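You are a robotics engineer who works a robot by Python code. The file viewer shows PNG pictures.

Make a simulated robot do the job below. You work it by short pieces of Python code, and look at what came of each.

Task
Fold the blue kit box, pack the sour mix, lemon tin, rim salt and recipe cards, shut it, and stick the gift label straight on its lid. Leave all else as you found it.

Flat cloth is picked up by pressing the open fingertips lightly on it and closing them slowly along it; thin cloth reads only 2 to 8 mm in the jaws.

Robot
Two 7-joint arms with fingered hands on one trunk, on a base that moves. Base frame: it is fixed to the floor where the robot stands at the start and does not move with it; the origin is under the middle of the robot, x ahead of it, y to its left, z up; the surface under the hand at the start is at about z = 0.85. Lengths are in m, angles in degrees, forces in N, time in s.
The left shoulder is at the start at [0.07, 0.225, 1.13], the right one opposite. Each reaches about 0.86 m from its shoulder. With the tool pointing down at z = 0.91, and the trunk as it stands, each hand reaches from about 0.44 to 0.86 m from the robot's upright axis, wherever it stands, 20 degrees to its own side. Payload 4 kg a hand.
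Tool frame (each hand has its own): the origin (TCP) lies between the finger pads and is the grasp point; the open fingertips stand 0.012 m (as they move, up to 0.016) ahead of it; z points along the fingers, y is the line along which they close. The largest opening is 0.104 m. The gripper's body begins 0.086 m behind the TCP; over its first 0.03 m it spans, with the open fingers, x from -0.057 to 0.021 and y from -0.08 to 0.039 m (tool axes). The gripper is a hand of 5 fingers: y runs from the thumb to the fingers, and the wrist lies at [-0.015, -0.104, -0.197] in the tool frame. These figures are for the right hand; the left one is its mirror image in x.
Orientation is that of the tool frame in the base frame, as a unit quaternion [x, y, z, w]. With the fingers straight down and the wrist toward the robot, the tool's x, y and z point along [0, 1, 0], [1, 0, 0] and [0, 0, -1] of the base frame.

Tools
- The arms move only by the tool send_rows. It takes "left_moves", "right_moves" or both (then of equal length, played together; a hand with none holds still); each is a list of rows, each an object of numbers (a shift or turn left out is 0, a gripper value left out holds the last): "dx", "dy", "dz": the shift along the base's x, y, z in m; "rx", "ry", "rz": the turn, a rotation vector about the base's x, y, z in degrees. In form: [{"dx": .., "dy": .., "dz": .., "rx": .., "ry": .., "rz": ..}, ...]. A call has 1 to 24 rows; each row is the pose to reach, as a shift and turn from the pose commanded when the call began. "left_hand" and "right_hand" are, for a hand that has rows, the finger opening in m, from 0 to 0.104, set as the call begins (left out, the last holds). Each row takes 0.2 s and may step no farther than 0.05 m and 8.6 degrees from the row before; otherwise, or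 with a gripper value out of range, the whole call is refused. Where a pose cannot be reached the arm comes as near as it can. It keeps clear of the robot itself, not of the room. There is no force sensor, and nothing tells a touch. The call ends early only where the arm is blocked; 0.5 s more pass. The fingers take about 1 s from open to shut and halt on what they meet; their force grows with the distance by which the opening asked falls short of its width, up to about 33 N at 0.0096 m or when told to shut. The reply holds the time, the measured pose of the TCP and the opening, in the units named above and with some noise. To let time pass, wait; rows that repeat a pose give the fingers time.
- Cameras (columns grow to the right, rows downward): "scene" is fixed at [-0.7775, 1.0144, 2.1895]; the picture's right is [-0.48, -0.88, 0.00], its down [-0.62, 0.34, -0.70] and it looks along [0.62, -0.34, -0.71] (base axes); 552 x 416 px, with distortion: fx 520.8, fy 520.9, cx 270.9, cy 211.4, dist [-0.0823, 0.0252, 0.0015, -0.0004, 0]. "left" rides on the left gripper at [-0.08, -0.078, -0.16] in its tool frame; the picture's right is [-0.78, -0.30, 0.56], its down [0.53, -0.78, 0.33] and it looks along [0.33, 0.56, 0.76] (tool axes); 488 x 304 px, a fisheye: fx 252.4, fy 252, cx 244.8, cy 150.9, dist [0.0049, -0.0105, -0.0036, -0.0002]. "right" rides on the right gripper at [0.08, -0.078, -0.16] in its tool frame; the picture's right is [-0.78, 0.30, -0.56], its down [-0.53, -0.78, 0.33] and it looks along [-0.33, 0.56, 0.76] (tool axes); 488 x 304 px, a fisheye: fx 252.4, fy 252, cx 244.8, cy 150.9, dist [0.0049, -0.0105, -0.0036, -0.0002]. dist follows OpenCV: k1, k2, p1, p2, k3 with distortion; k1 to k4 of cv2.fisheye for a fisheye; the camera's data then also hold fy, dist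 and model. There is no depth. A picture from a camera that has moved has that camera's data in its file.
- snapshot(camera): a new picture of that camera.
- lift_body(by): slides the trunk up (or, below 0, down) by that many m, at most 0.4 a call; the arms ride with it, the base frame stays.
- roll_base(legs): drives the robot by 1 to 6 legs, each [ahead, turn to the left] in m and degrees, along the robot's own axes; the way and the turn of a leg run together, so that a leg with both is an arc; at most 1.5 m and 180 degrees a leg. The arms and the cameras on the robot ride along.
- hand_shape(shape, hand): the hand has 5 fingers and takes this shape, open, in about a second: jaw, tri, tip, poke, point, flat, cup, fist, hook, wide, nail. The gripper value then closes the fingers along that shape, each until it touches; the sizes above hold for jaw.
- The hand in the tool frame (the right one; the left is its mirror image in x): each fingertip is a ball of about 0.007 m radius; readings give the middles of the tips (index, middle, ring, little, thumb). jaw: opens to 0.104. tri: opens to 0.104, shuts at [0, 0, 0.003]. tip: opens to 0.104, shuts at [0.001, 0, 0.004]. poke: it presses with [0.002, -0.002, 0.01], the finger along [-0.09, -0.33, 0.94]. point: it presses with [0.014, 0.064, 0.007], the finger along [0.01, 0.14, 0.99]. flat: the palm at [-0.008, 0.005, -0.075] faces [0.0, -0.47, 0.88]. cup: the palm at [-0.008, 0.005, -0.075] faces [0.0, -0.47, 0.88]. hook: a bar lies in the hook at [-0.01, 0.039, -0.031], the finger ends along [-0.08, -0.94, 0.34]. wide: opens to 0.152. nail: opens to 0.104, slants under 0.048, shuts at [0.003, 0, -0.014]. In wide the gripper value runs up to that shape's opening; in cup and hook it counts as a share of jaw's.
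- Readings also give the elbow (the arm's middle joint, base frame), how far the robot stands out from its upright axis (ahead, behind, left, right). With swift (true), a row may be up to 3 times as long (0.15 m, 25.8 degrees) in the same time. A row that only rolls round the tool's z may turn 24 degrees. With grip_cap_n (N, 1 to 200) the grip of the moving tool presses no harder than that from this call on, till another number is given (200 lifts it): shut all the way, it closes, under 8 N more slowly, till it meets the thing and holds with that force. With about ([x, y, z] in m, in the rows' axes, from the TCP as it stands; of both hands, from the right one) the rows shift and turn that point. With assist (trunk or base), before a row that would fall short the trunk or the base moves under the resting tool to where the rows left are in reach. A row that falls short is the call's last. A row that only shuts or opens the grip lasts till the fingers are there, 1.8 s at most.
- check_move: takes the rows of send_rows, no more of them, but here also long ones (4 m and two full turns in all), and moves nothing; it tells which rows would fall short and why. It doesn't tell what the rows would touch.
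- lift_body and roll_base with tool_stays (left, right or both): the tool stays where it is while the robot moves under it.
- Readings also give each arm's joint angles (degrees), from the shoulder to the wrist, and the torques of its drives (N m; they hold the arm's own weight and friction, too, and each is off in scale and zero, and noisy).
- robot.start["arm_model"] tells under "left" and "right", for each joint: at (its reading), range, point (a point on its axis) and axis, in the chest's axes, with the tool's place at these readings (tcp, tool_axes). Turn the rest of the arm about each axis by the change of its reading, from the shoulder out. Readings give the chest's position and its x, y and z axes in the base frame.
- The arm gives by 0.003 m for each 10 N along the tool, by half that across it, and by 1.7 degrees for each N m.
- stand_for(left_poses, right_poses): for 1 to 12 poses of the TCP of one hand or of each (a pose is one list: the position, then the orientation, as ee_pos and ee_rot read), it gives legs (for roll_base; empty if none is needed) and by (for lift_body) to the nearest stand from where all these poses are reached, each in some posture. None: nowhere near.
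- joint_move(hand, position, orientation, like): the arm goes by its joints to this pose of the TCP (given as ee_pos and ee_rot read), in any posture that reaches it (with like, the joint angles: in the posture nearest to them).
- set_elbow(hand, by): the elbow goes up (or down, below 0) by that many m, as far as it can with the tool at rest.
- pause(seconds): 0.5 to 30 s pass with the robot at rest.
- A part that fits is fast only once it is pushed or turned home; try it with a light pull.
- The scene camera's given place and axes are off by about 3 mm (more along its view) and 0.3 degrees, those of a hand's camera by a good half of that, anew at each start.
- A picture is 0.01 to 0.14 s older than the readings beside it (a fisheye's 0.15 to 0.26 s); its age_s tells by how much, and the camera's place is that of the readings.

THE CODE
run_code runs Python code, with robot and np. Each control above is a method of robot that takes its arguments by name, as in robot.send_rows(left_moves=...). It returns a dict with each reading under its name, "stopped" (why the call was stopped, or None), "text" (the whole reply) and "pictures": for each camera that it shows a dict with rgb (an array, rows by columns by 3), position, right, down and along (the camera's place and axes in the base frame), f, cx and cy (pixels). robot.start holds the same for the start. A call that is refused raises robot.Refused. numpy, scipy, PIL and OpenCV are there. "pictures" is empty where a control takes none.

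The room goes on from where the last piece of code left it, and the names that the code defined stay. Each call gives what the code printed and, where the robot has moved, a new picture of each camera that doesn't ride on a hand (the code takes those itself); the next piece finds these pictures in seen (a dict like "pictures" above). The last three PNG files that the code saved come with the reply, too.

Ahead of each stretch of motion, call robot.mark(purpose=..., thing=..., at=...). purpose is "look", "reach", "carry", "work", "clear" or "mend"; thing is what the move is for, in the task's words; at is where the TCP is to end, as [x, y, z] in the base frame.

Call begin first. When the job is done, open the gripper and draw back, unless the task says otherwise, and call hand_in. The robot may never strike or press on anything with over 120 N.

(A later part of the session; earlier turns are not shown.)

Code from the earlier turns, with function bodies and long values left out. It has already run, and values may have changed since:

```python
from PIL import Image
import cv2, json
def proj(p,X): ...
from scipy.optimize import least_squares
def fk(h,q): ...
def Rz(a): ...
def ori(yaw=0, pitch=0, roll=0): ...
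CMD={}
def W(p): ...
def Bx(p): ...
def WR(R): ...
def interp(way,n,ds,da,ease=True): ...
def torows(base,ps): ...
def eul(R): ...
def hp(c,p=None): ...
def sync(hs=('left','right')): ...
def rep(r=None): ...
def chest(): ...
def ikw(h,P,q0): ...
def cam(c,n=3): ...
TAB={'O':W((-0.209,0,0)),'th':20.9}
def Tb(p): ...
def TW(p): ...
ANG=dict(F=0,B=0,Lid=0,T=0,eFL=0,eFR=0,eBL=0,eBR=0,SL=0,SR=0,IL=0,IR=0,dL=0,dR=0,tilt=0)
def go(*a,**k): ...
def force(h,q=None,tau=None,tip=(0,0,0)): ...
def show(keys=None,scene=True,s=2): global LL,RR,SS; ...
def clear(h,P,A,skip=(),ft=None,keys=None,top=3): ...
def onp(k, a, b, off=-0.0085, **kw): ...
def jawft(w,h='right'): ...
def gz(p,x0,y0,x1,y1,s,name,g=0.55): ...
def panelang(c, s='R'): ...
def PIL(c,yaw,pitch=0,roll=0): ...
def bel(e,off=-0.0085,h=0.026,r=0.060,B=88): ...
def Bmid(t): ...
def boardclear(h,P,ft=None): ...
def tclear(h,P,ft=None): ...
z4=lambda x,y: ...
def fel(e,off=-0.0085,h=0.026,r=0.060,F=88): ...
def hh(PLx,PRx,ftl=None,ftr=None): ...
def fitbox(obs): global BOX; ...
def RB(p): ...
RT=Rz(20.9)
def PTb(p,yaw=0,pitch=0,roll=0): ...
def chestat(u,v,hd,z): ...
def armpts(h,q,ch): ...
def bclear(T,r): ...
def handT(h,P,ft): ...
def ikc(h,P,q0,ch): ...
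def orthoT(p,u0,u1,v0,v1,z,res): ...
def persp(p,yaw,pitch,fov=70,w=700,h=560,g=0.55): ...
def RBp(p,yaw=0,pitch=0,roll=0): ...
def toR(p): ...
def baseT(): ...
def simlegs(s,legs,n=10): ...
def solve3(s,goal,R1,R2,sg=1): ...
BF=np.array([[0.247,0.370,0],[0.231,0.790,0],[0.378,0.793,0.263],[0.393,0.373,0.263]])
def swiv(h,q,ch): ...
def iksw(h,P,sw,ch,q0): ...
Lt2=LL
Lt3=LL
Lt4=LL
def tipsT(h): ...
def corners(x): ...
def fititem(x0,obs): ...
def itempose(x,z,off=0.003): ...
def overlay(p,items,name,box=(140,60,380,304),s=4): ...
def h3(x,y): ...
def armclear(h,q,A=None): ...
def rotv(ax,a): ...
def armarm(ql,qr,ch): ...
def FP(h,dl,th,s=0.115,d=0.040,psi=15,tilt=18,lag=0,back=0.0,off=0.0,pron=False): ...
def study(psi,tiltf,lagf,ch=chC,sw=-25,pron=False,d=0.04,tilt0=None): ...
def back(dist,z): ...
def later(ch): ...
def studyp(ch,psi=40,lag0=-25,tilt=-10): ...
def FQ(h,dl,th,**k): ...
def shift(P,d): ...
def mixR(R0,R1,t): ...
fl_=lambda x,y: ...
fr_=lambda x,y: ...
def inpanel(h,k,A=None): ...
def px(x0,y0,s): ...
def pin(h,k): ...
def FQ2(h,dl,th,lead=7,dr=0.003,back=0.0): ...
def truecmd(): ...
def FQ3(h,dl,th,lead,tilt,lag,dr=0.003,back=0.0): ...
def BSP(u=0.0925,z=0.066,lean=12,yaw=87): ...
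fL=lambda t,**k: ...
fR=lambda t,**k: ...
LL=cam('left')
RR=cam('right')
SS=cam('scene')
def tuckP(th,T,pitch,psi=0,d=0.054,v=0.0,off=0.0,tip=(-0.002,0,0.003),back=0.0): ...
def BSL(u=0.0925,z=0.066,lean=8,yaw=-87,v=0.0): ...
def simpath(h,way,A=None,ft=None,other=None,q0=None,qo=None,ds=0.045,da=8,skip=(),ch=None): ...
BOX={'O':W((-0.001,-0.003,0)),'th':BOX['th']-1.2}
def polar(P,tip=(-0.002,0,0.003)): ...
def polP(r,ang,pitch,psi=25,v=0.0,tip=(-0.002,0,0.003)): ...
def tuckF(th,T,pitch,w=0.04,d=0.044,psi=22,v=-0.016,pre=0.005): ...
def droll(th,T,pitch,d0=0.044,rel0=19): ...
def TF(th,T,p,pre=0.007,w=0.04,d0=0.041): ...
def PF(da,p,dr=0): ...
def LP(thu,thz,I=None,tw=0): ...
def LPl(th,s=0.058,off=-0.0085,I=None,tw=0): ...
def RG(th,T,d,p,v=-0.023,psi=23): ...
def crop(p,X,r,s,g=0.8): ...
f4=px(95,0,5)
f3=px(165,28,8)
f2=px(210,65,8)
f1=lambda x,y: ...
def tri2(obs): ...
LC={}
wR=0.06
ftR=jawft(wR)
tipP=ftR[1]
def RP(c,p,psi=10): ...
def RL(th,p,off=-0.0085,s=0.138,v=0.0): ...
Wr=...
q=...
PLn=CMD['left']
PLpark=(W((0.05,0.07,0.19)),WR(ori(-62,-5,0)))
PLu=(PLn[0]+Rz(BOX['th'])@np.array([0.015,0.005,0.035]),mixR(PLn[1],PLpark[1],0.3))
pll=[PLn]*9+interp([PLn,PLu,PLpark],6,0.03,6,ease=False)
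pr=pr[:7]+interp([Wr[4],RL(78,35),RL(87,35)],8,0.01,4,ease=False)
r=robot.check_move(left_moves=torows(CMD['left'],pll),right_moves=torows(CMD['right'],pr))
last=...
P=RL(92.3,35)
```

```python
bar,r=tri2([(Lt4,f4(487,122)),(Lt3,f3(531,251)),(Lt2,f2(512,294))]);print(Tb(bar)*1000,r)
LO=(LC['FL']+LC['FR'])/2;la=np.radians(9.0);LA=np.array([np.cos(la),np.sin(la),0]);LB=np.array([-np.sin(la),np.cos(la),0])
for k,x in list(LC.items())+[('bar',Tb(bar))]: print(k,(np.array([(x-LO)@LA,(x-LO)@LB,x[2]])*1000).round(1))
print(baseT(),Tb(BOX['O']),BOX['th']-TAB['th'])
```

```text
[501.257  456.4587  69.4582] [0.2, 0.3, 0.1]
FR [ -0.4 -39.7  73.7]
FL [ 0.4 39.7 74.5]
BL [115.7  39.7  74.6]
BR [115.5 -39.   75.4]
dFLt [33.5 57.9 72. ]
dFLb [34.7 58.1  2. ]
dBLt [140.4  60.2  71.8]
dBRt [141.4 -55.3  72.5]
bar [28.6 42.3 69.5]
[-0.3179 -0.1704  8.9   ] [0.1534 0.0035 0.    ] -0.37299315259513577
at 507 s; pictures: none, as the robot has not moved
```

```python
def LBP(az,pitch,a=0.011,b=-0.012,dz=0.0,back=0.0):
    R=RT@ori(az,pitch,0);c=LO+a*LA+b*LB;c[2]=LO[2]+dz;c=c-back*np.array([np.cos(np.radians(az)),np.sin(np.radians(az)),0])
    return (TW(c)-R@np.array([-0.002,0,0.003]),R)
def boxdist(T,r,top=0.082):
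    C=np.array([Bx(TW(t)) for t in T]);d=np.linalg.norm(np.maximum(np.abs(C-[0,0,top/2])-[0.084,0.127,top/2],0),axis=1)-r;return round(1000*d.min())
b0=baseT();qr=np.array(last['right_joint angles'])
for az in (50,58):
  P=LBP(az,63);Th,rh=handT('right',P,jawft(0.03));print('az',az,'board',bclear(Th,rh),'box',boxdist(Th,rh),tclear('right',P,jawft(0.03)))
  for leg in [(0.22,45),(0.25,45),(0.28,40),(0.22,60),(0.25,60),(0.30,30)]:
    s=simlegs(b0,[leg])[-1]
    for z in (1.288,1.34):
        ch=chestat(s[0],s[1],s[2],z);res=[]
        for sw in (-50,-20,10):
            q,e=iksw('right',P,sw,ch,np.array([30,20,-40,70,-40,-40,100.]));T,r,el=armpts('right',q,ch);res.append((boxdist(T,r),round(e*1000),int(q[5]),int(q[3])))
        pts=fk('right',q)[2];print(leg,z,s.round(2),'sw %.2f'%np.linalg.norm(pts[5]-pts[1]),res,q.round().astype(int))
print(swiv('right',qr,chest()))
```

```text
az 50 board 28 box 99 ('wrist', 22)
(0.22, 45) 1.288 [-0.13 -0.06 53.9 ] sw 0.58 [(27, 0, -32, 57), (62, 0, -47, 57), (77, 0, -61, 57)] [  56   28 -101   58  -57  -61  144]
(0.22, 45) 1.34 [-0.13 -0.06 53.9 ] sw 0.61 [(41, 0, -39, 40), (59, 0, -49, 40), (71, 0, -60, 40)] [  50   20 -100   40  -64  -60  154]
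(0.25, 45) 1.288 [-0.11 -0.04 53.9 ] sw 0.56 [(29, 0, -34, 65), (70, 0, -50, 65), (84, 0, -65, 65)] [  55   31 -102   66  -55  -66  140]
(0.25, 45) 1.34 [-0.11 -0.04 53.9 ] sw 0.59 [(44, 0, -39, 51), (67, 0, -52, 51), (80, 0, -64, 50)] [  50   24 -101   51  -61  -65  148]
(0.28, 40) 1.288 [-0.08 -0.04 48.9 ] sw 0.56 [(39, 0, -37, 66), (75, 0, -53, 66), (89, 0, -68, 66)] [  58   24 -107   66  -52  -69  138]
(0.28, 40) 1.34 [-0.08 -0.04 48.9 ] sw 0.59 [(51, 0, -41, 51), (72, 0, -54, 51), (84, 0, -67, 51)] [  52   18 -107   52  -57  -67  146]
(0.22, 60) 1.288 [-0.15 -0.04 68.9 ] sw 0.54 [(9, 0, -28, 73), (61, 0, -46, 73), (81, 0, -63, 73)] [ 38  52 -79  73 -63 -64 142]
(0.22, 60) 1.34 [-0.15 -0.04 68.9 ] sw 0.57 [(30, 0, -34, 59), (61, 0, -48, 59), (78, 0, -64, 59)] [ 35  45 -79  60 -68 -64 149]
(0.25, 60) 1.288 [-0.13 -0.02 68.9 ] sw 0.52 [(8, 0, -28, 79), (67, 0, -48, 79), (87, 0, -67, 79)] [ 35  54 -78  80 -63 -67 138]
(0.25, 60) 1.34 [-0.13 -0.02 68.9 ] sw 0.56 [(32, 0, -34, 67), (67, 0, -50, 67), (84, 0, -67, 67)] [ 32  47 -79  67 -68 -68 146]
(0.3, 30) 1.288 [-0.05 -0.05 38.9 ] sw 0.59 [(50, 0, -39, 55), (74, 0, -53, 55), (84, 0, -66, 55)] [  60    6 -114   55  -49  -66  139]
(0.3, 30) 1.34 [-0.05 -0.05 38.9 ] sw 0.62 [(55, 0, -44, 37), (69, 0, -54, 37), (77, 0, -63, 37)] [  53   -1 -115   37  -55  -63  149]
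az 58 board 38 box 113 ('wrist', 22)
(0.22, 45) 1.288 [-0.13 -0.06 53.9 ] sw 0.58 [(35, 0, -26, 56), (79, 0, -40, 56), (94, 0, -54, 56)] [ 55  31 -98  56 -69 -55 153]
(0.22, 45) 1.34 [-0.13 -0.06 53.9 ] sw 0.62 [(58, 1, -36, 39), (76, 0, -45, 38), (88, 0, -55, 38)] [ 49  22 -97  39 -77 -55 164]
(0.25, 45) 1.288 [-0.11 -0.04 53.9 ] sw 0.56 [(32, 0, -26, 64), (88, 0, -42, 64), (102, 0, -58, 64)] [ 54  34 -99  65 -66 -58 147]
(0.25, 45) 1.34 [-0.11 -0.04 53.9 ] sw 0.60 [(58, 0, -34, 50), (85, 0, -46, 50), (97, 0, -58, 50)] [ 49  27 -98  50 -73 -59 156]
(0.28, 40) 1.288 [-0.08 -0.04 48.9 ] sw 0.56 [(42, 0, -28, 66), (94, 0, -44, 66), (106, 0, -61, 66)] [  57   27 -105   66  -63  -61  144]
(0.28, 40) 1.34 [-0.08 -0.04 48.9 ] sw 0.59 [(66, 0, -35, 51), (90, 0, -47, 51), (101, 0, -61, 51)] [  51   21 -104   52  -69  -61  153]
(0.22, 60) 1.288 [-0.15 -0.04 68.9 ] sw 0.54 [(14, 0, -22, 71), (76, 0, -38, 71), (98, 0, -56, 71)] [ 34  54 -74  71 -75 -56 151]
(0.22, 60) 1.34 [-0.15 -0.04 68.9 ] sw 0.58 [(48, 1, -32, 58), (76, 0, -43, 57), (94, 0, -57, 57)] [ 33  46 -75  58 -81 -58 159]
(0.25, 60) 1.288 [-0.13 -0.02 68.9 ] sw 0.52 [(10, 0, -21, 77), (83, 0, -39, 77), (104, 0, -58, 77)] [ 30  56 -72  78 -74 -59 147]
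(0.25, 60) 1.34 [-0.13 -0.02 68.9 ] sw 0.56 [(43, 0, -30, 65), (82, 0, -43, 65), (100, 0, -60, 65)] [ 29  49 -73  65 -80 -60 154]
(0.3, 30) 1.288 [-0.05 -0.05 38.9 ] sw 0.58 [(57, 0, -31, 55), (94, 0, -45, 55), (104, 0, -59, 55)] [  60   10 -112   56  -59  -59  146]
(0.3, 30) 1.34 [-0.05 -0.05 38.9 ] sw 0.62 [(72, 0, -39, 38), (88, 0, -48, 38), (95, 0, -58, 38)] [  53    3 -113   38  -67  -58  157]
-62.08661778085102
at 507 s; pictures: none, as the robot has not moved
```

```python
LEG=(0.28,40);s1=simlegs(b0,[LEG],40)[-1]
def rebase(P,sa,sb):
    # pose that rides with the robot from stand sa to stand sb (table frame stands)
    Ra=Rz(sb[2]-sa[2]);A=TW(np.array([sa[0],sa[1],0.]));B=TW(np.array([sb[0],sb[1],0.]));return (B+Ra@(P[0]-A),Ra@P[1])
Ppre=LBP(52,58,dz=0.10,back=0.06);Pc=rebase(Ppre,s1,b0);print(Tb(Pc[0]),eul(Pc[1]))
Pu=(W((-0.095,-0.02,0.135)),WR(ori(10,38,0)))
Pm=(W((0.02,-0.14,0.19)),mixR(Pu[1],Pc[1],0.4))
q=simpath('right',[CMD['right'],Pu,Pm,Pc],ft=ftR)
robot.mark(purpose='clear',thing='lid of the blue kit box',at=[float(x) for x in Pu[0]])
go(right=Pu,ds=0.025)
show();gz(RR,80,70,440,304,3,'S.png',0.5)
```

```text
[ 0.3387 -0.2125  0.1757] [12.4 58.   0. ]
[-91.  -2.  95.] [ 24   1 -86 104 -50 -96  82] e0 (25, 'middle', 'Lid') arm (164, 'F') brd 399 hh 125 aa 193
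[-94. -15. 123.] [ 25   2 -86 110 -50 -99  75] e0 (35, 'thumb', 'F') arm (173, 'F') brd 417 hh 124 aa 183
[-81. -35. 142.] [ 27   6 -85 115 -49 -99  72] e0 (35, 'thumb', 'F') arm (174, 'F') brd 433 hh 113 aa 194
[-56. -61. 154.] [ 29  11 -83 119 -47 -96  72] e0 (38, 'thumb', 'F') arm (172, 'F') brd 450 hh 103 aa 219
[-29. -89. 166.] [ 31  17 -81 123 -45 -93  73] e0 (51, 'thumb', 'Lid') arm (170, 'F') brd 470 hh 105 aa 249
[  -1. -118.  180.] [ 33  24 -78 126 -42 -89  74] e0 (63, 'thumb', 'IR') arm (167, 'F') brd 492 hh 115 aa 281
[  29. -144.  189.] [ 35  30 -76 126 -40 -84  77] e0 (75, 'thumb', 'SR') arm (162, 'F') brd 512 hh 133 aa 316
[  66. -161.  186.] [ 36  34 -74 122 -40 -77  82] e0 (77, 'thumb', 'SR') arm (145, 'F') brd 521 hh 149 aa 344
[ 100. -176.  183.] [ 38  37 -73 117 -41 -71  87] e0 (82, 'thumb', 'SR') arm (136, 'SR') brd 532 hh 171 aa 352
[ 132. -190.  180.] [ 39  38 -72 112 -43 -65  91] e0 (93, 'thumb', 'SR') arm (135, 'SR') brd 540 hh 178 aa 361
[ 160. -203.  178.] [ 40  39 -71 107 -46 -60  96] e0 (99, 'cam', 'SR') arm (137, 'SR') brd 542 hh 173 aa 373
[ 187. -215.  176.] [ 41  40 -71 102 -49 -56 101] e0 (95, 'cam', 'SR') arm (141, 'SR') brd 544 hh 173 aa 385
left box [ 49.4  71.6 190.2] ypr [-62.3  -4.9   0.1] err [-0.6  1.6  0.2] 0.3deg w 0.0907 jaw q [ 62  42 -56  92 -95  76 150] elb [-242.  299.  326.]
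right box [-95.5 -20.2 135.9] ypr [ 9.6 37.8 -0.4] err [-0.5 -0.2  0.9] 0.6deg w 0.06 jaw q [  26    2  -86  112  -50 -100   72] elb [-226. -361.  140.]
at 508 s; pictures: scene, L.png, R.png, S.png
```

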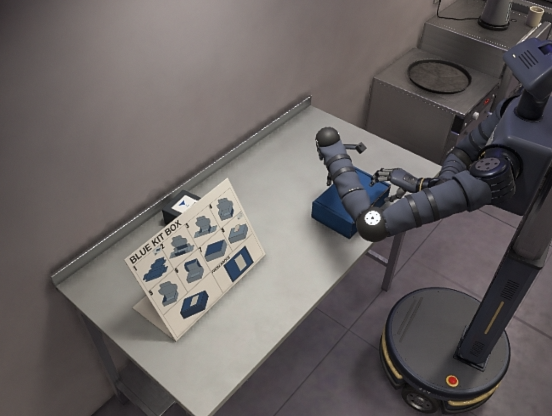

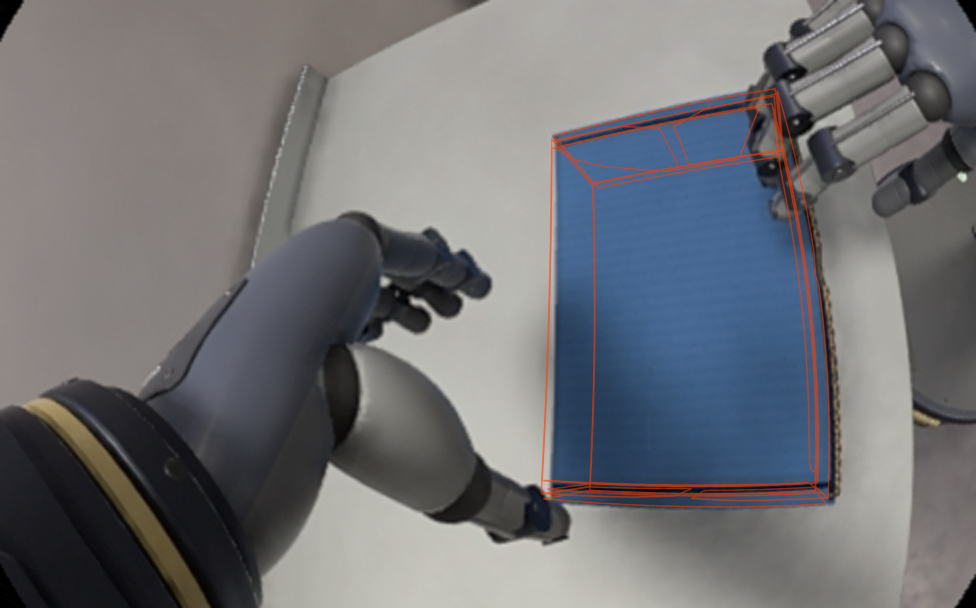

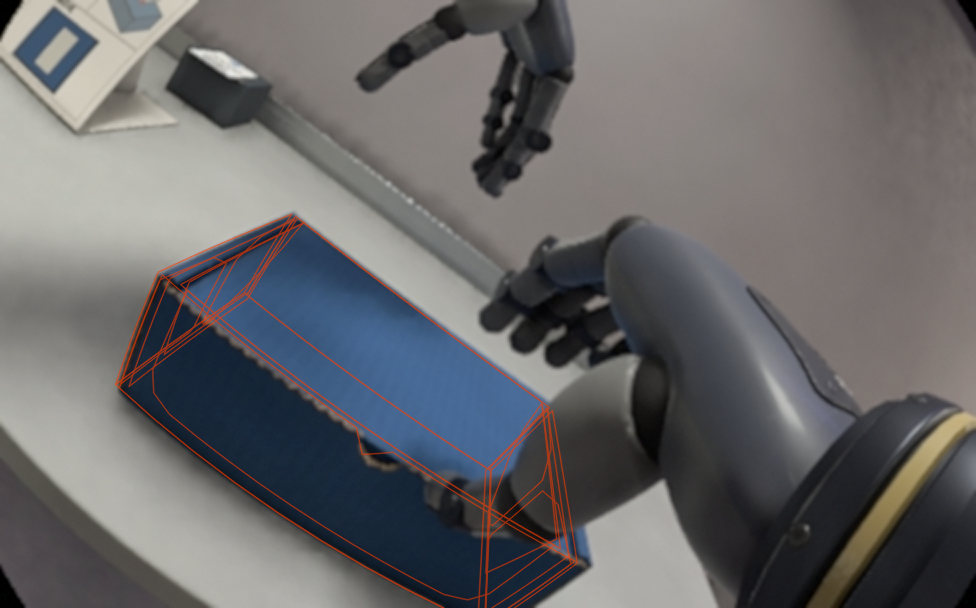

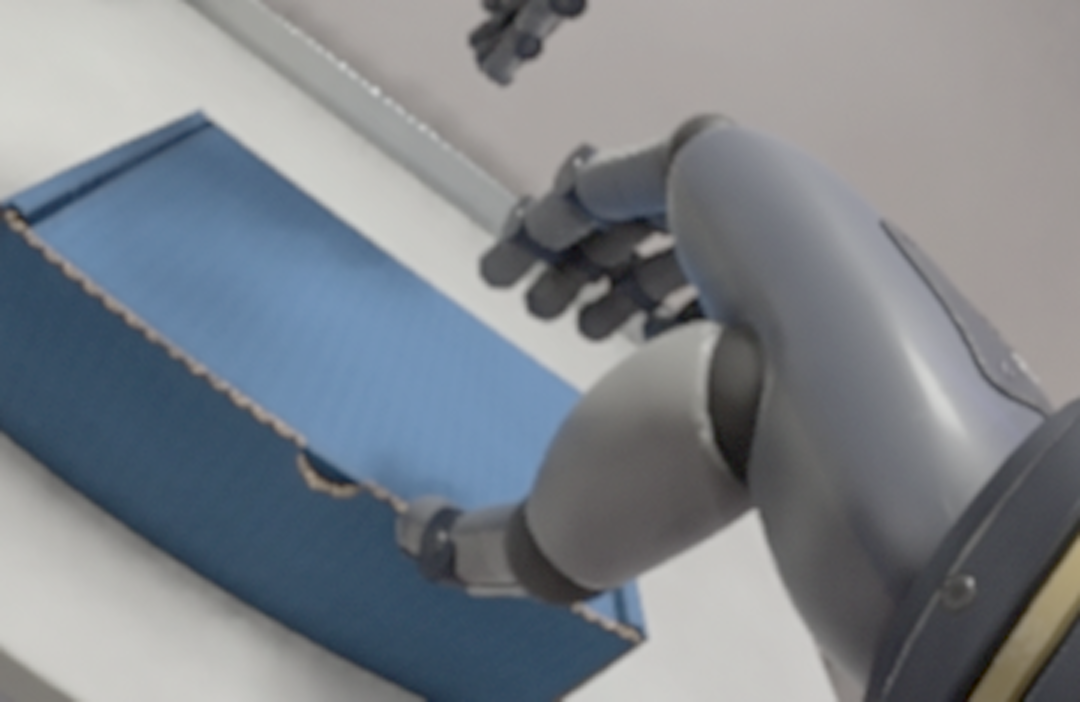

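```python
Lsh,Rsh,Ssh=LL,RR,SS
robot.mark(purpose='reach',thing='gift label',at=[float(x) for x in Ppre[0]])
last=robot.hand_shape(shape='tri',hand='right');print(np.array(last['right_fingertips']))
go(right=[Pm,Pc],rw=0.03,ds=0.048)
print(np.array(last['right_fingertips']))
qr=np.array(last['right_joint angles']);ql=np.array(last['left_joint angles']);cz=chest()[0][2];print(cz,swiv('right',qr,chest()))
for s in simlegs(b0,[LEG],8):
    ch=chestat(s[0],s[1],s[2],cz);o=[]
    for h,q in (('right',qr),('left',ql)):
        T,r,el=armpts(h,q,ch);Th,rh=handT(h,rebase(CMD[h],b0,s),None);o+=[boxdist(T,r),boxdist(Th,rh),bclear(T,r),bclear(Th,rh)]
    print(s.round(2),o)
```

```text
[[ 0.0091  0.0585  0.0027]
 [-0.0089  0.0588  0.0046]
 [-0.0254 -0.0079 -0.0503]
 [-0.036  -0.0092 -0.0561]
 [-0.0001 -0.0585  0.0022]]
left box [ 49.3  71.6 190.2] ypr [-62.3  -4.9   0.1] err [-0.7  1.6  0.2] 0.3deg w 0.0907 jaw q [ 62  42 -56  92 -95  76 150] elb [-245.  298.  327.]
right box [ 185.  -213.5  174.8] ypr [12.  57.8  0.1] err [-1.7  1.2 -0.9] 0.4deg w 0.0301 tri q [ 41  39 -71 102 -49 -57 101] elb [-161. -550.  240.]
[[ 0.0095  0.0218  0.004 ]
 [-0.0089  0.0224  0.0035]
 [-0.0249 -0.0073 -0.0551]
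 [-0.0365 -0.008  -0.0621]
 [-0.0004 -0.024   0.002 ]]
1.2871 -20.045170858343116
[-0.32 -0.17  8.9 ] [136, 93, 625, 544, 250, 90, 287, 283]
[-0.28 -0.16 13.9 ] [101, 84, 572, 492, 265, 91, 256, 241]
[-0.25 -0.15 18.9 ] [73, 73, 516, 434, 282, 92, 233, 201]
[-0.22 -0.14 23.9 ] [61, 60, 459, 367, 303, 108, 220, 152]
[-0.19 -0.13 28.9 ] [64, 63, 401, 300, 326, 143, 220, 104]
[-0.16 -0.11 33.9 ] [70, 71, 342, 233, 351, 187, 229, 68]
[-0.13 -0.09 38.9 ] [78, 80, 281, 168, 375, 236, 243, 69]
[-0.1  -0.06 43.9 ] [85, 87, 220, 103, 383, 285, 259, 81]
[-0.08 -0.04 48.9 ] [95, 97, 159, 49, 389, 335, 280, 98]
at 511 s; pictures: scene
```

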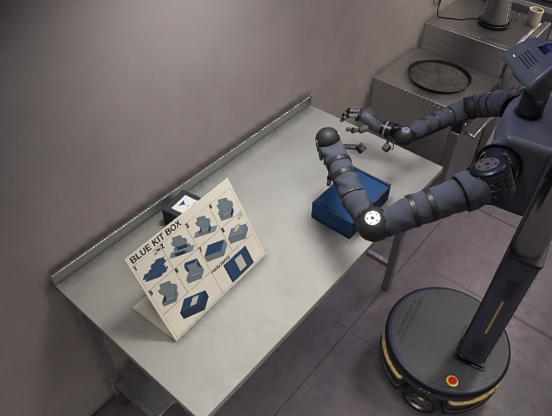

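```python
robot.mark(purpose='reach',thing='gift label',at=[float(x) for x in Ppre[0]])
last=robot.roll_base(legs=[list(LEG)]);sync();print(last['stopped'],baseT(),s1)
print(Tb(CMD['right'][0]),Tb(Ppre[0]))
RR=cam('right');LL=cam('left');SS=cam('scene')
def drawT(p,polys,name,s=2,box=None,gam=0.8):
    x0,y0,x1,y1=box or (0,0,p['rgb'].shape[1],p['rgb'].shape[0])
    im=np.clip(255*(p['rgb'][y0:y1,x0:x1]/255.)**gam,0,255).astype(np.uint8)
    im=np.ascontiguousarray(cv2.resize(im,None,fx=s,fy=s,interpolation=cv2.INTER_CUBIC));ov=im.copy()
    for pts in polys:
        pts=np.array(pts)
        for a,b in zip(pts,np.roll(pts,-1,0)):
            X=np.array([TW(a+(b-a)*t) for t in np.linspace(0,1,10)]);uv=(proj(p,X)-[x0,y0]+.5)*s
            if np.abs(uv).max()>5000: continue
            cv2.polylines(ov,[np.round(uv*8).astype(np.int32)],False,(255,60,0),1,cv2.LINE_AA,3)
    Image.fromarray(cv2.addWeighted(im,0.4,ov,0.6,0)).save(name)
lab=[LC[k] for k in ('FR','FL','BL','BR')]
drawT(RR,[lab,BF],'R.png');drawT(LL,[lab,BF],'L.png')
```

```text
None [-0.0771 -0.0427 47.9   ] [-0.0777 -0.0378 48.9   ]
[0.4557 0.3474 0.1774] [0.4523 0.352  0.1757]
at 514 s; pictures: scene, R.png, L.png
```

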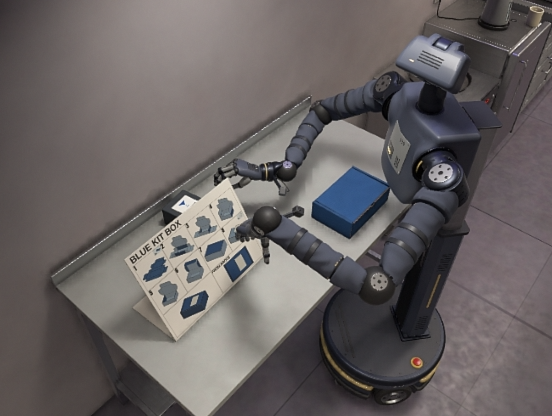

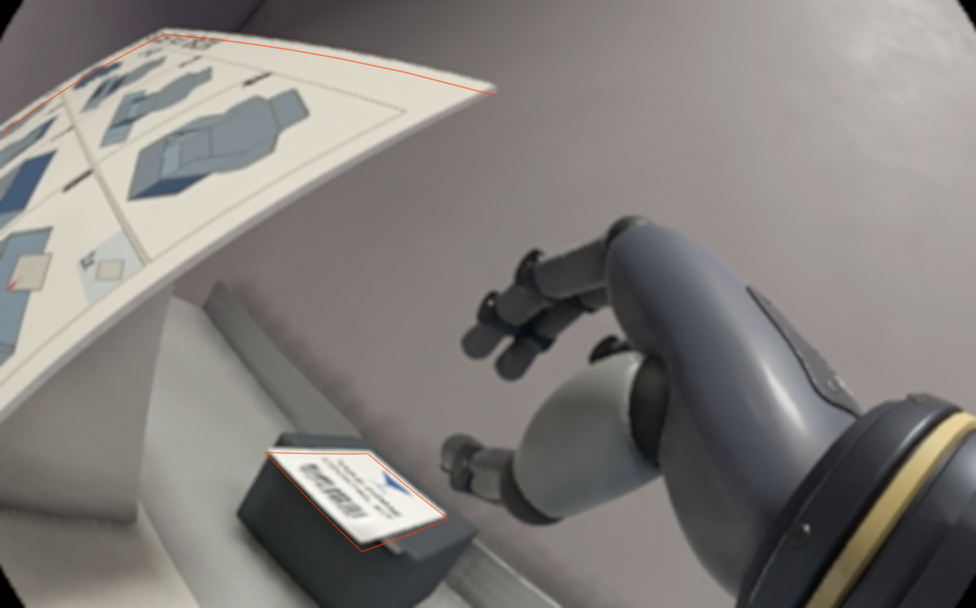

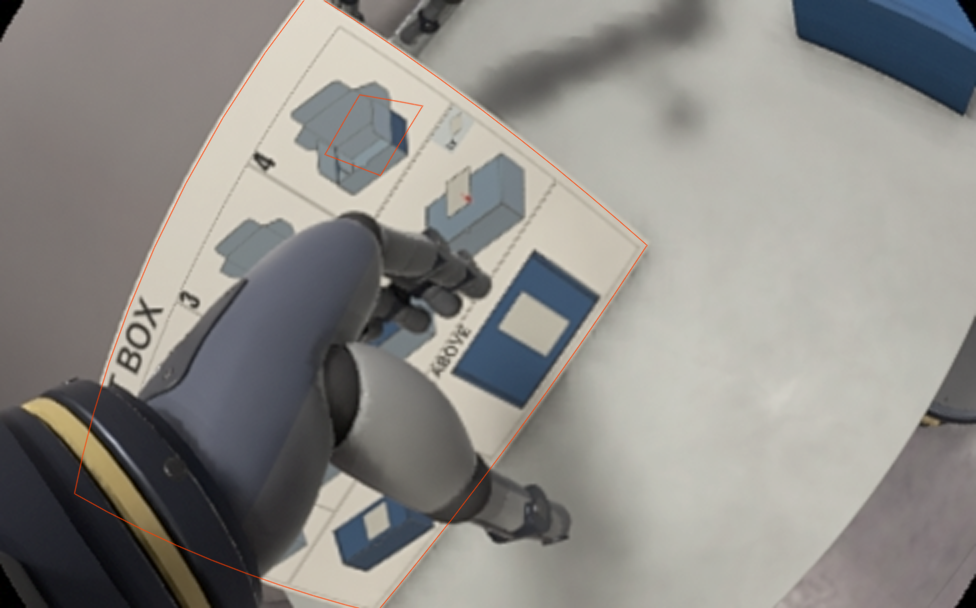

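```python
Lb=LL;Rp1=RR
BFa=np.array(BF);O_=BFa[0];ex=(BFa[0]-BFa[1]);ex/=np.linalg.norm(ex);ey=BFa[3]-BFa[0];ey-=ex*(ey@ex);ey/=np.linalg.norm(ey)
def rect(p,x0,x1,y0,y1,res,name):
    xs=np.arange(x0,x1,res);ys=np.arange(y1,y0,-res);XX,YY=np.meshgrid(xs,ys);X=O_+XX[...,None]*ex+YY[...,None]*ey
    Xw=np.array([TW(np.zeros(3))])+X.reshape(-1,3)@RT.T;uv=proj(p,Xw).reshape(XX.shape+(2,)).astype(np.float32)
    im=cv2.remap(p['rgb'].astype(np.uint8),uv[...,0],uv[...,1],cv2.INTER_CUBIC);Image.fromarray(im).save(name);return im
im=rect(Lb,-0.33,0.005,-0.005,0.18,0.00025,'a.png')
gz(Rp1,110,200,250,304,8,'b.png',0.7)
```

```text
at 514 s; pictures: a.png, b.png
```

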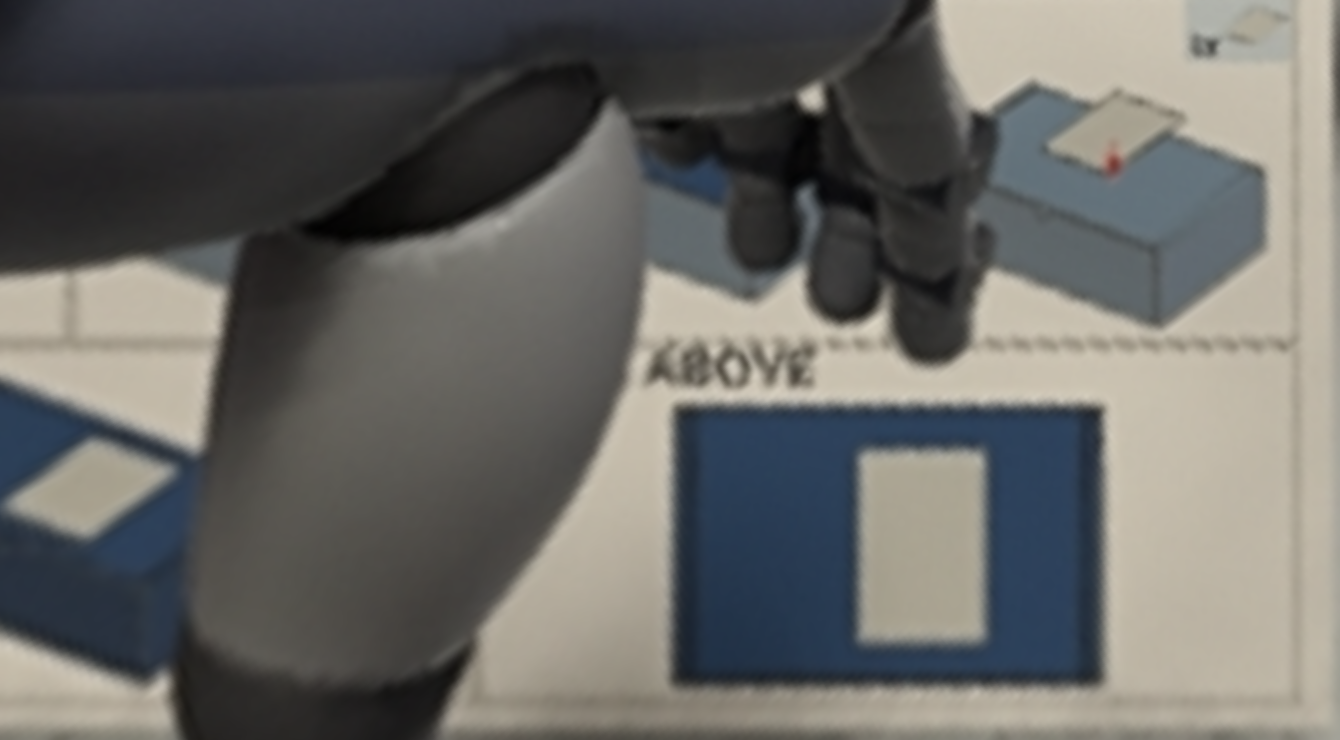

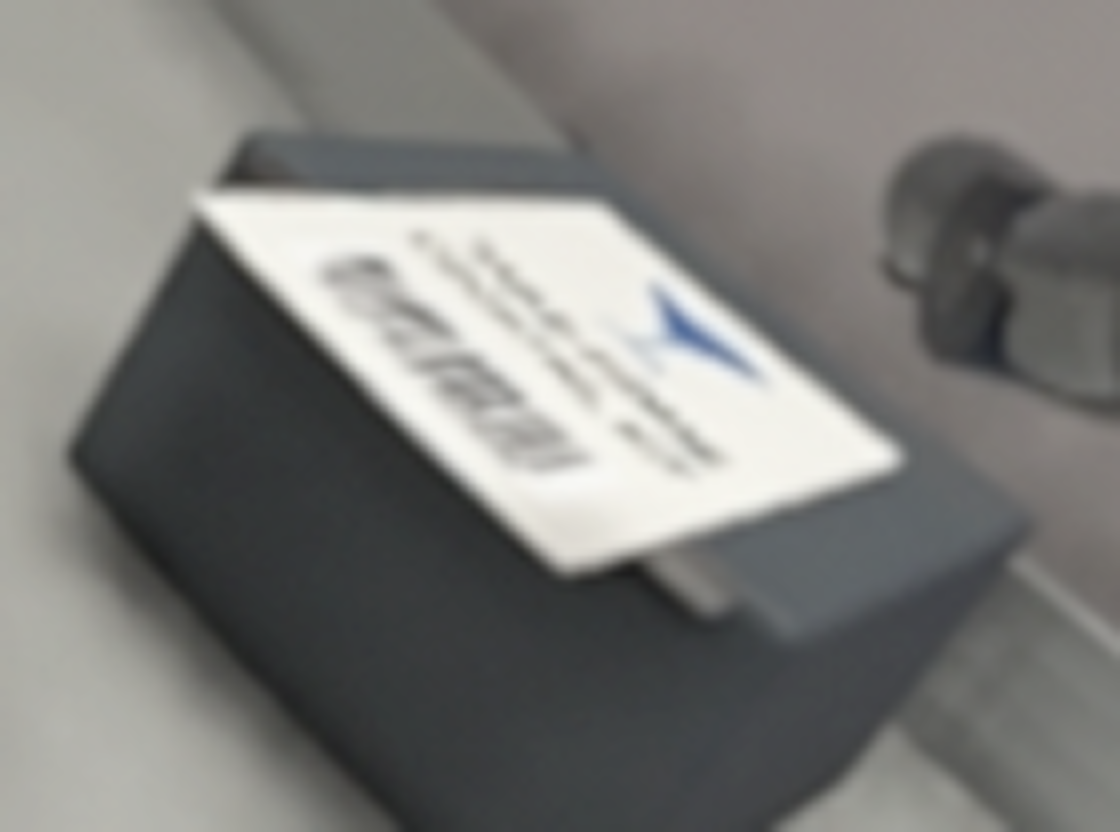

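```python
g=px(110,200,8)
LM={'FR':(0,-0.0395,0),'FL':(0,0.0395,0),'BL':(0.1153,0.0395,0),'BR':(0.1153,-0.0395,0),'dFLt':(0.034,0.058,-0.002),'dFRt':(0.034,-0.057,-0.002),'dFLb':(0.034,0.058,-0.074),'dBRt':(0.141,-0.057,-0.002),'dBLt':(0.141,0.058,-0.002)}
def fitlab(obs,x0,fix=()):
    def pts(x,k): return x[:3]+Rz(x[3])@np.array(LM[k])
    def rs(x): return np.concatenate([proj(p,TW(pts(x,k)))[0]-uv for p,uv,k in obs]+[[(x[2]-0.0743)*500]])
    s=least_squares(rs,x0,x_scale=[.001,.001,.001,1]);print((s.x[:3]*1000).round(1),round(s.x[3],1),s.fun.round(1));return s.x
o1=[(Rp1,g(562,577),'FR'),(Rp1,g(190,194),'FL'),(Rp1,g(603,201),'BL'),(Rp1,g(908,459),'BR'),(Rp1,g(248,131),'dFLt'),(Rp1,g(790,645),'dFRt'),(Rp1,g(66,455),'dFLb'),(Rp1,g(1033,520),'dBRt')]
x=fitlab(o1,np.r_[LO,9.0]);print(LO)
def setlab(x):
    global LO,LA,LB,lab
    LO=x[:3].copy();la=np.radians(x[3]);LA=np.array([np.cos(la),np.sin(la),0]);LB=np.array([-np.sin(la),np.cos(la),0]);lab=[LO+Rz(x[3])@np.array(LM[k]) for k in ('FR','FL','BL','BR')]
setlab(x);LX=x
def LBP(az,pitch,a=0.011,b=-0.012,dz=0.0,back=0.0):
    R=RT@ori(az,pitch,0);c=LO+a*LA+b*LB;c[2]=LO[2]+dz;c=c-back*np.array([np.cos(np.radians(az)),np.sin(np.radians(az)),0])
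    return (TW(c)-R@np.array([0,0,0.003]),R)
ftT=np.array(last['right_fingertips'])
def inlab(P,ft): return np.array([[(Tb(P[0]+P[1]@t)-LO)@e for e in (LA,LB,np.array([0,0,1.]))] for t in ft]).round(4)*1000
for P in (LBP(52,63,back=0.045),LBP(52,63)):
    q,e,_=ikw('right',P,last['right_joint angles']);T,r,el=armpts('right',q,chest());Th,rh=handT('right',P,ftT)
    print(q.round(),boxdist(T,r),bclear(Th,rh),tclear('right',P),inlab(P,ftT)[[0,1,4]])
```

```text
[481.1 412.6  76. ] 8.4 [ 0.8  0.1 -0.8 -0.3 -0.9  0.5  0.8  1.3  0.5  0.6 -0.9 -1.9  0.   1.  -0.  -0.5  0.8]
[0.4797 0.4102 0.0741]
[ 39.  30. -79.  78. -71. -58. 126.] 58 37 ('wrist', 24) [[-20.3 -28.7  19. ]
 [ -7.8 -42.2  19.7]
 [-29.8 -51.5 -20.9]]
[ 44.  25. -80.  67. -71. -54. 132.] 85 32 ('wrist', 24) [[ 12.3   2.3  19. ]
 [ 24.8 -11.1  19.7]
 [  2.7 -20.4 -20.9]]
at 514 s; pictures: none, as the robot has not moved
```

```python
P=LBP(52,63,a=0.014,back=0.045)
robot.mark(purpose='reach',thing='gift label',at=[float(x) for x in LBP(52,63,a=0.014)[0]])
go(right=P,ds=0.03,quiet=True);print(last['stopped'],'reach' in last['text'],inlab(hp('right'),np.array(last['right_fingertips']))[[0,1,4]],np.round(last['right_joint angles']))
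RR=cam('right');Rp2=RR;print(Tb(RR['position']))
drawT(RR,[lab,BF],'R.png');gz(RR,130,130,300,290,7,'a.png',0.7)
```

```text
None False [[-18.3 -28.4  17.5]
 [ -5.7 -41.8  18.3]
 [-27.7 -51.2 -22.4]] [ 36.  30. -74.  77. -74. -55. 126.]
[0.2941 0.2771 0.0776]
at 516 s; pictures: scene, R.png, a.png
```

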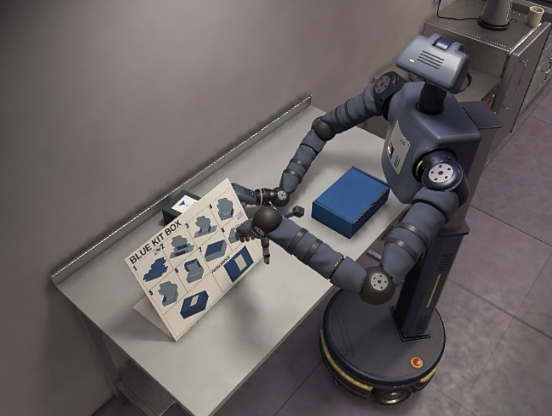

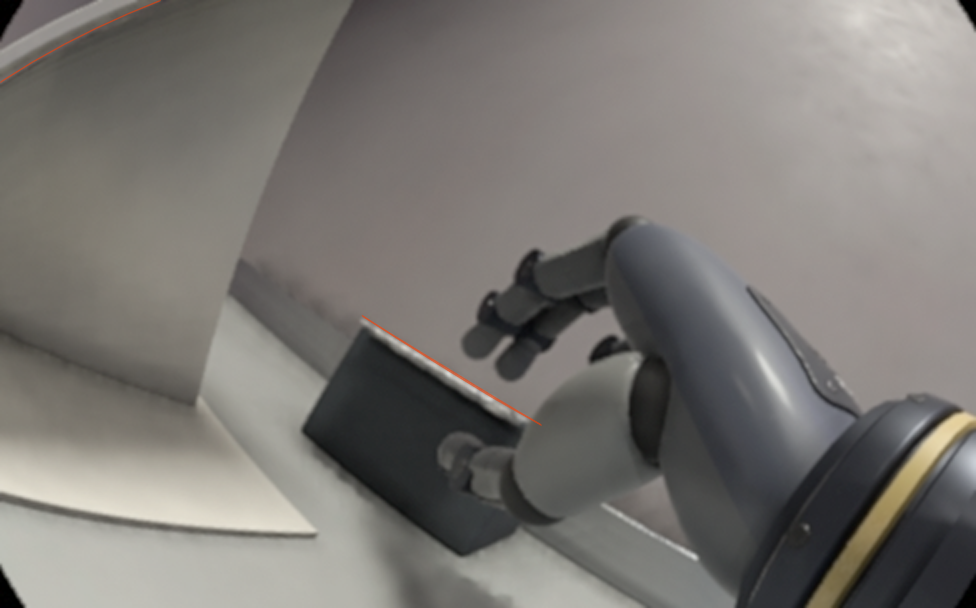

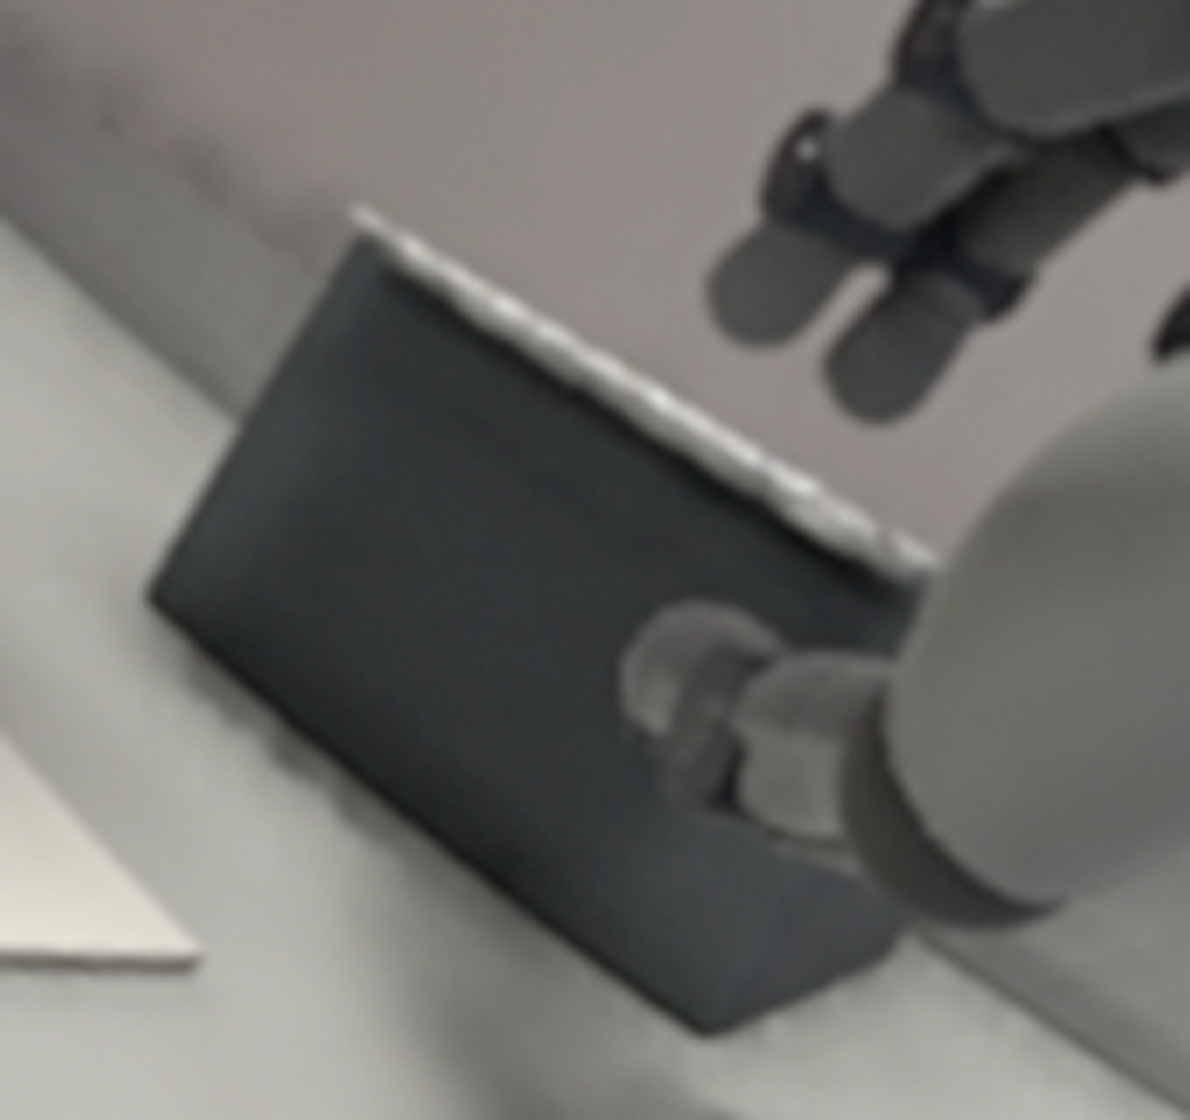

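```python
PG=LBP(52,63,a=0.014,b=-0.017,dz=0.0003)
robot.mark(purpose='reach',thing='gift label',at=[float(x) for x in PG[0]])
go(right=PG,ds=0.018,quiet=True);print(last['stopped'],inlab(hp('right'),np.array(last['right_fingertips']))[[0,1,4]])
RR=cam('right');Rp3=RR;gz(RR,130,110,320,290,6,'a.png',0.7)
last=robot.send_rows(right_moves=[{'dx':0.0}],right_hand=0.0,grip_cap_n=9)
print(last['right_width'],np.array(last['right_fingertips'])[[0,1,4]],inlab(hp('right'),np.array(last['right_fingertips']))[[0,1,4]])
RR=cam('right');Rp4=RR;gz(RR,130,110,320,290,6,'b.png',0.7)
SS=cam('scene');gz(SS,140,160,280,250,8,'c.png',0.8)
```

```text
None [[ 14.1  -3.4  18.4]
 [ 26.7 -16.9  19.2]
 [  4.6 -26.2 -21.4]]
0.0 [[ 0.0093  0.0063  0.0053]
 [-0.0087  0.0072  0.0044]
 [-0.0002 -0.008   0.0034]] [[ 11.   -6.8   4.7]
 [ 23.1 -20.1   5.9]
 [ 11.7 -19.3  -7.2]]
at 519 s; pictures: scene, a.png, b.png, c.png
```

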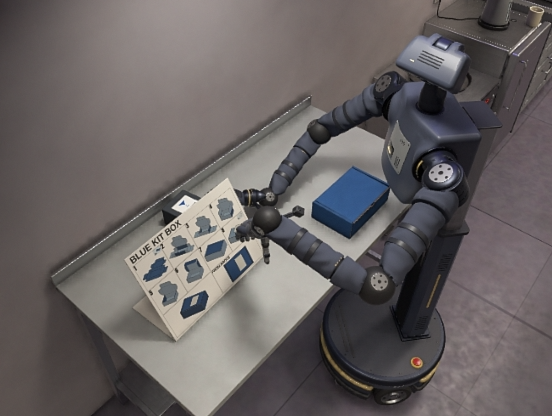

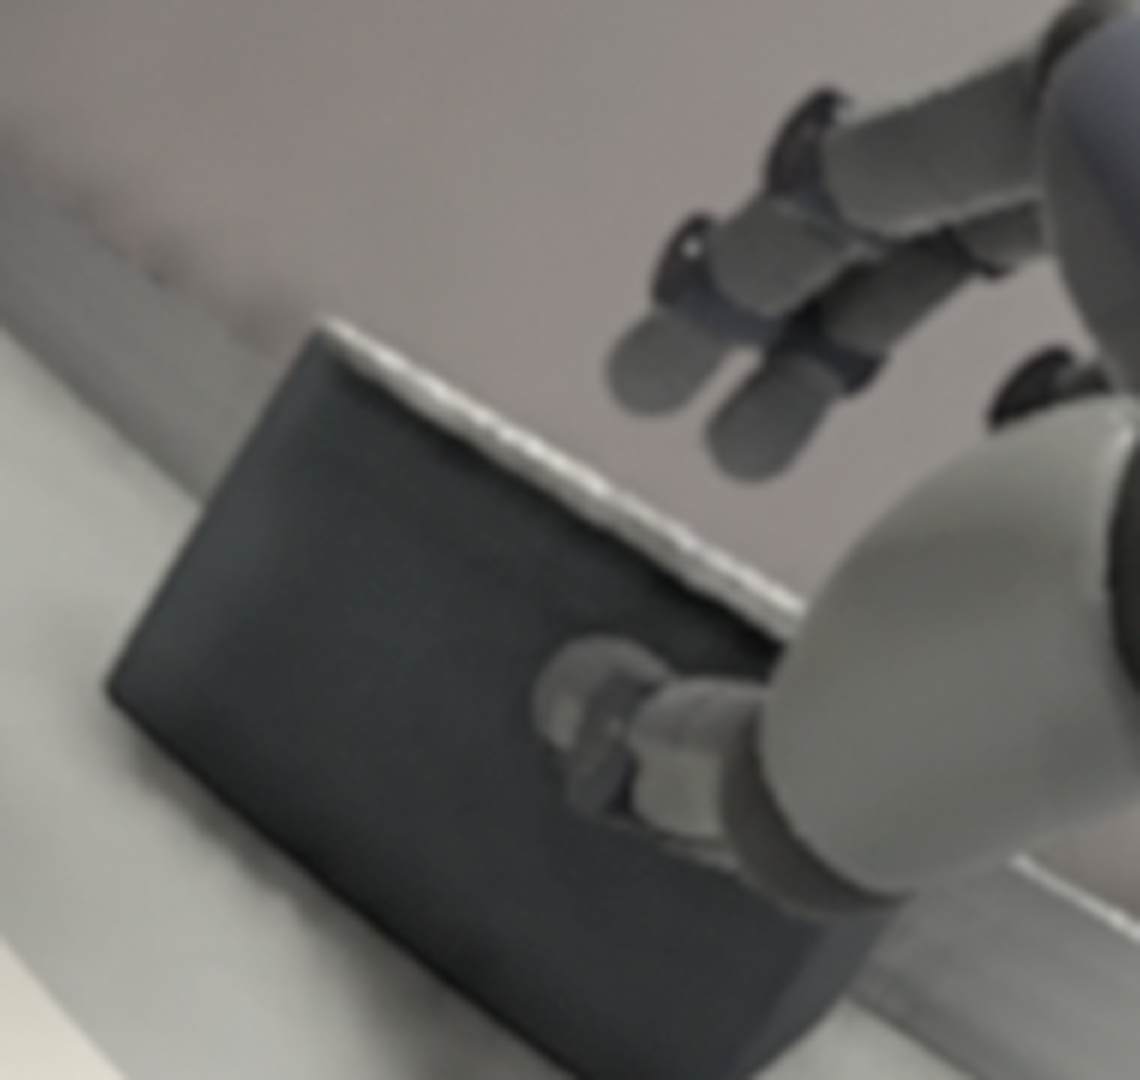

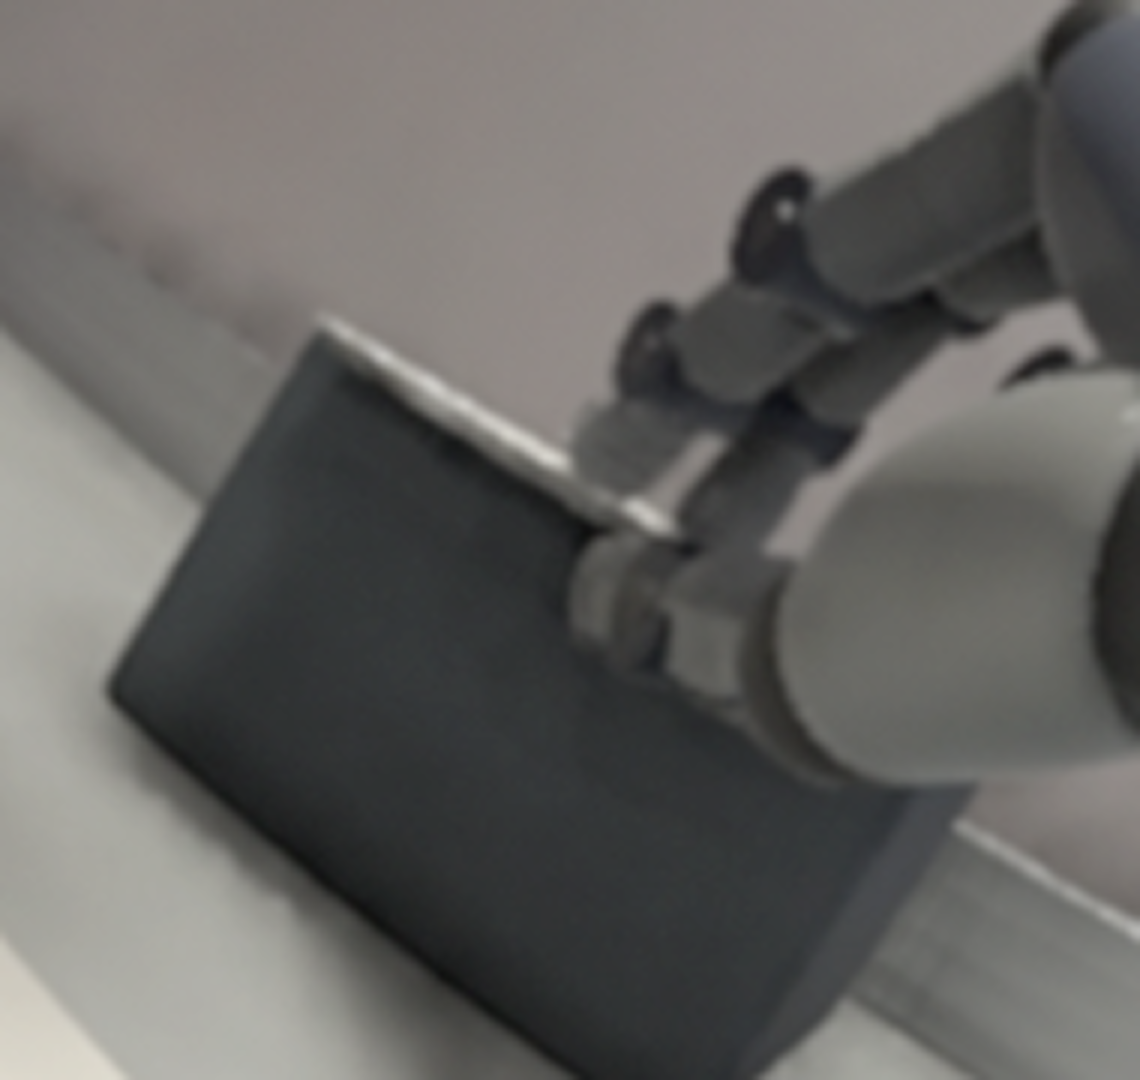

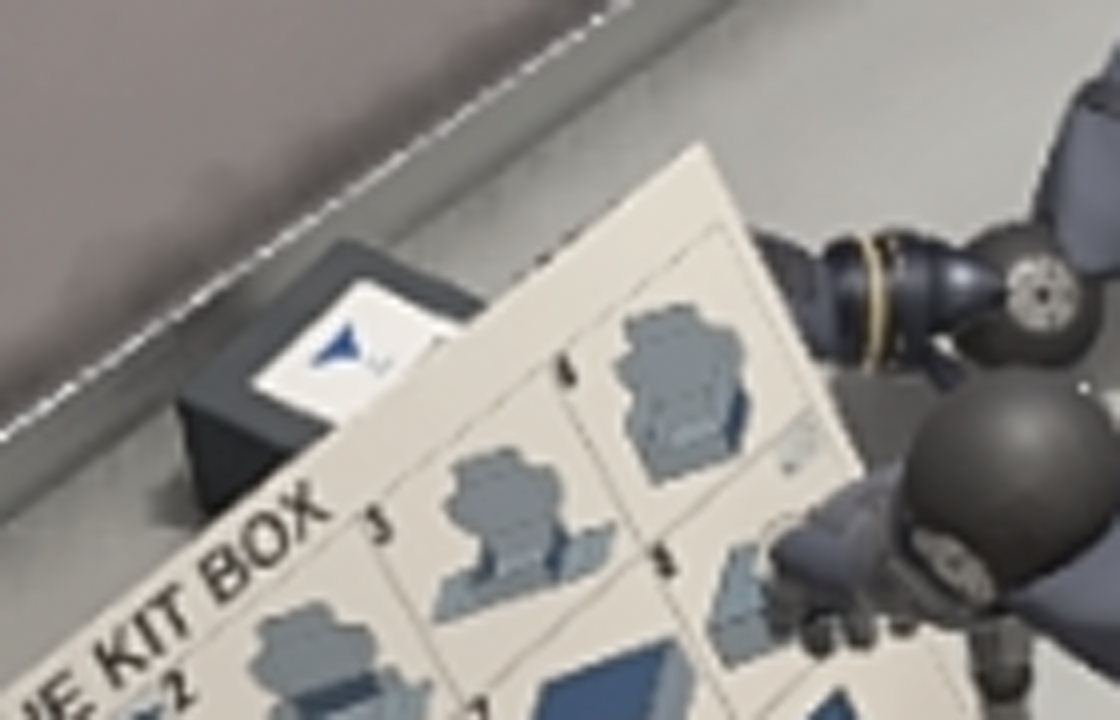

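```python
P=LBP(52,68,a=0.014-0.012,b=-0.019,dz=0.024)
robot.mark(purpose='carry',thing='gift label',at=[float(x) for x in P[0]])
go(right=P,ds=0.007,quiet=True);print(last['stopped'],inlab(hp('right'),np.array(last['right_fingertips']))[[0,1,4]],np.array(last['right_fingertips'])[[0,1,4]],force('right'))
RR=cam('right');Rp5=RR;gz(RR,130,110,320,290,6,'b.png',0.7)
SS=cam('scene');gz(SS,140,160,280,250,8,'c.png',0.8)
```

```text
None [[ -3.9 -10.9  25.2]
 [  9.  -24.3  27.5]
 [ -1.7 -21.1  17.5]] [[ 0.0092  0.0035  0.0044]
 [-0.0095  0.0057  0.0036]
 [ 0.0002 -0.0057  0.0022]] [2.1 1.6 2.2]
at 520 s; pictures: scene, b.png, c.png
```

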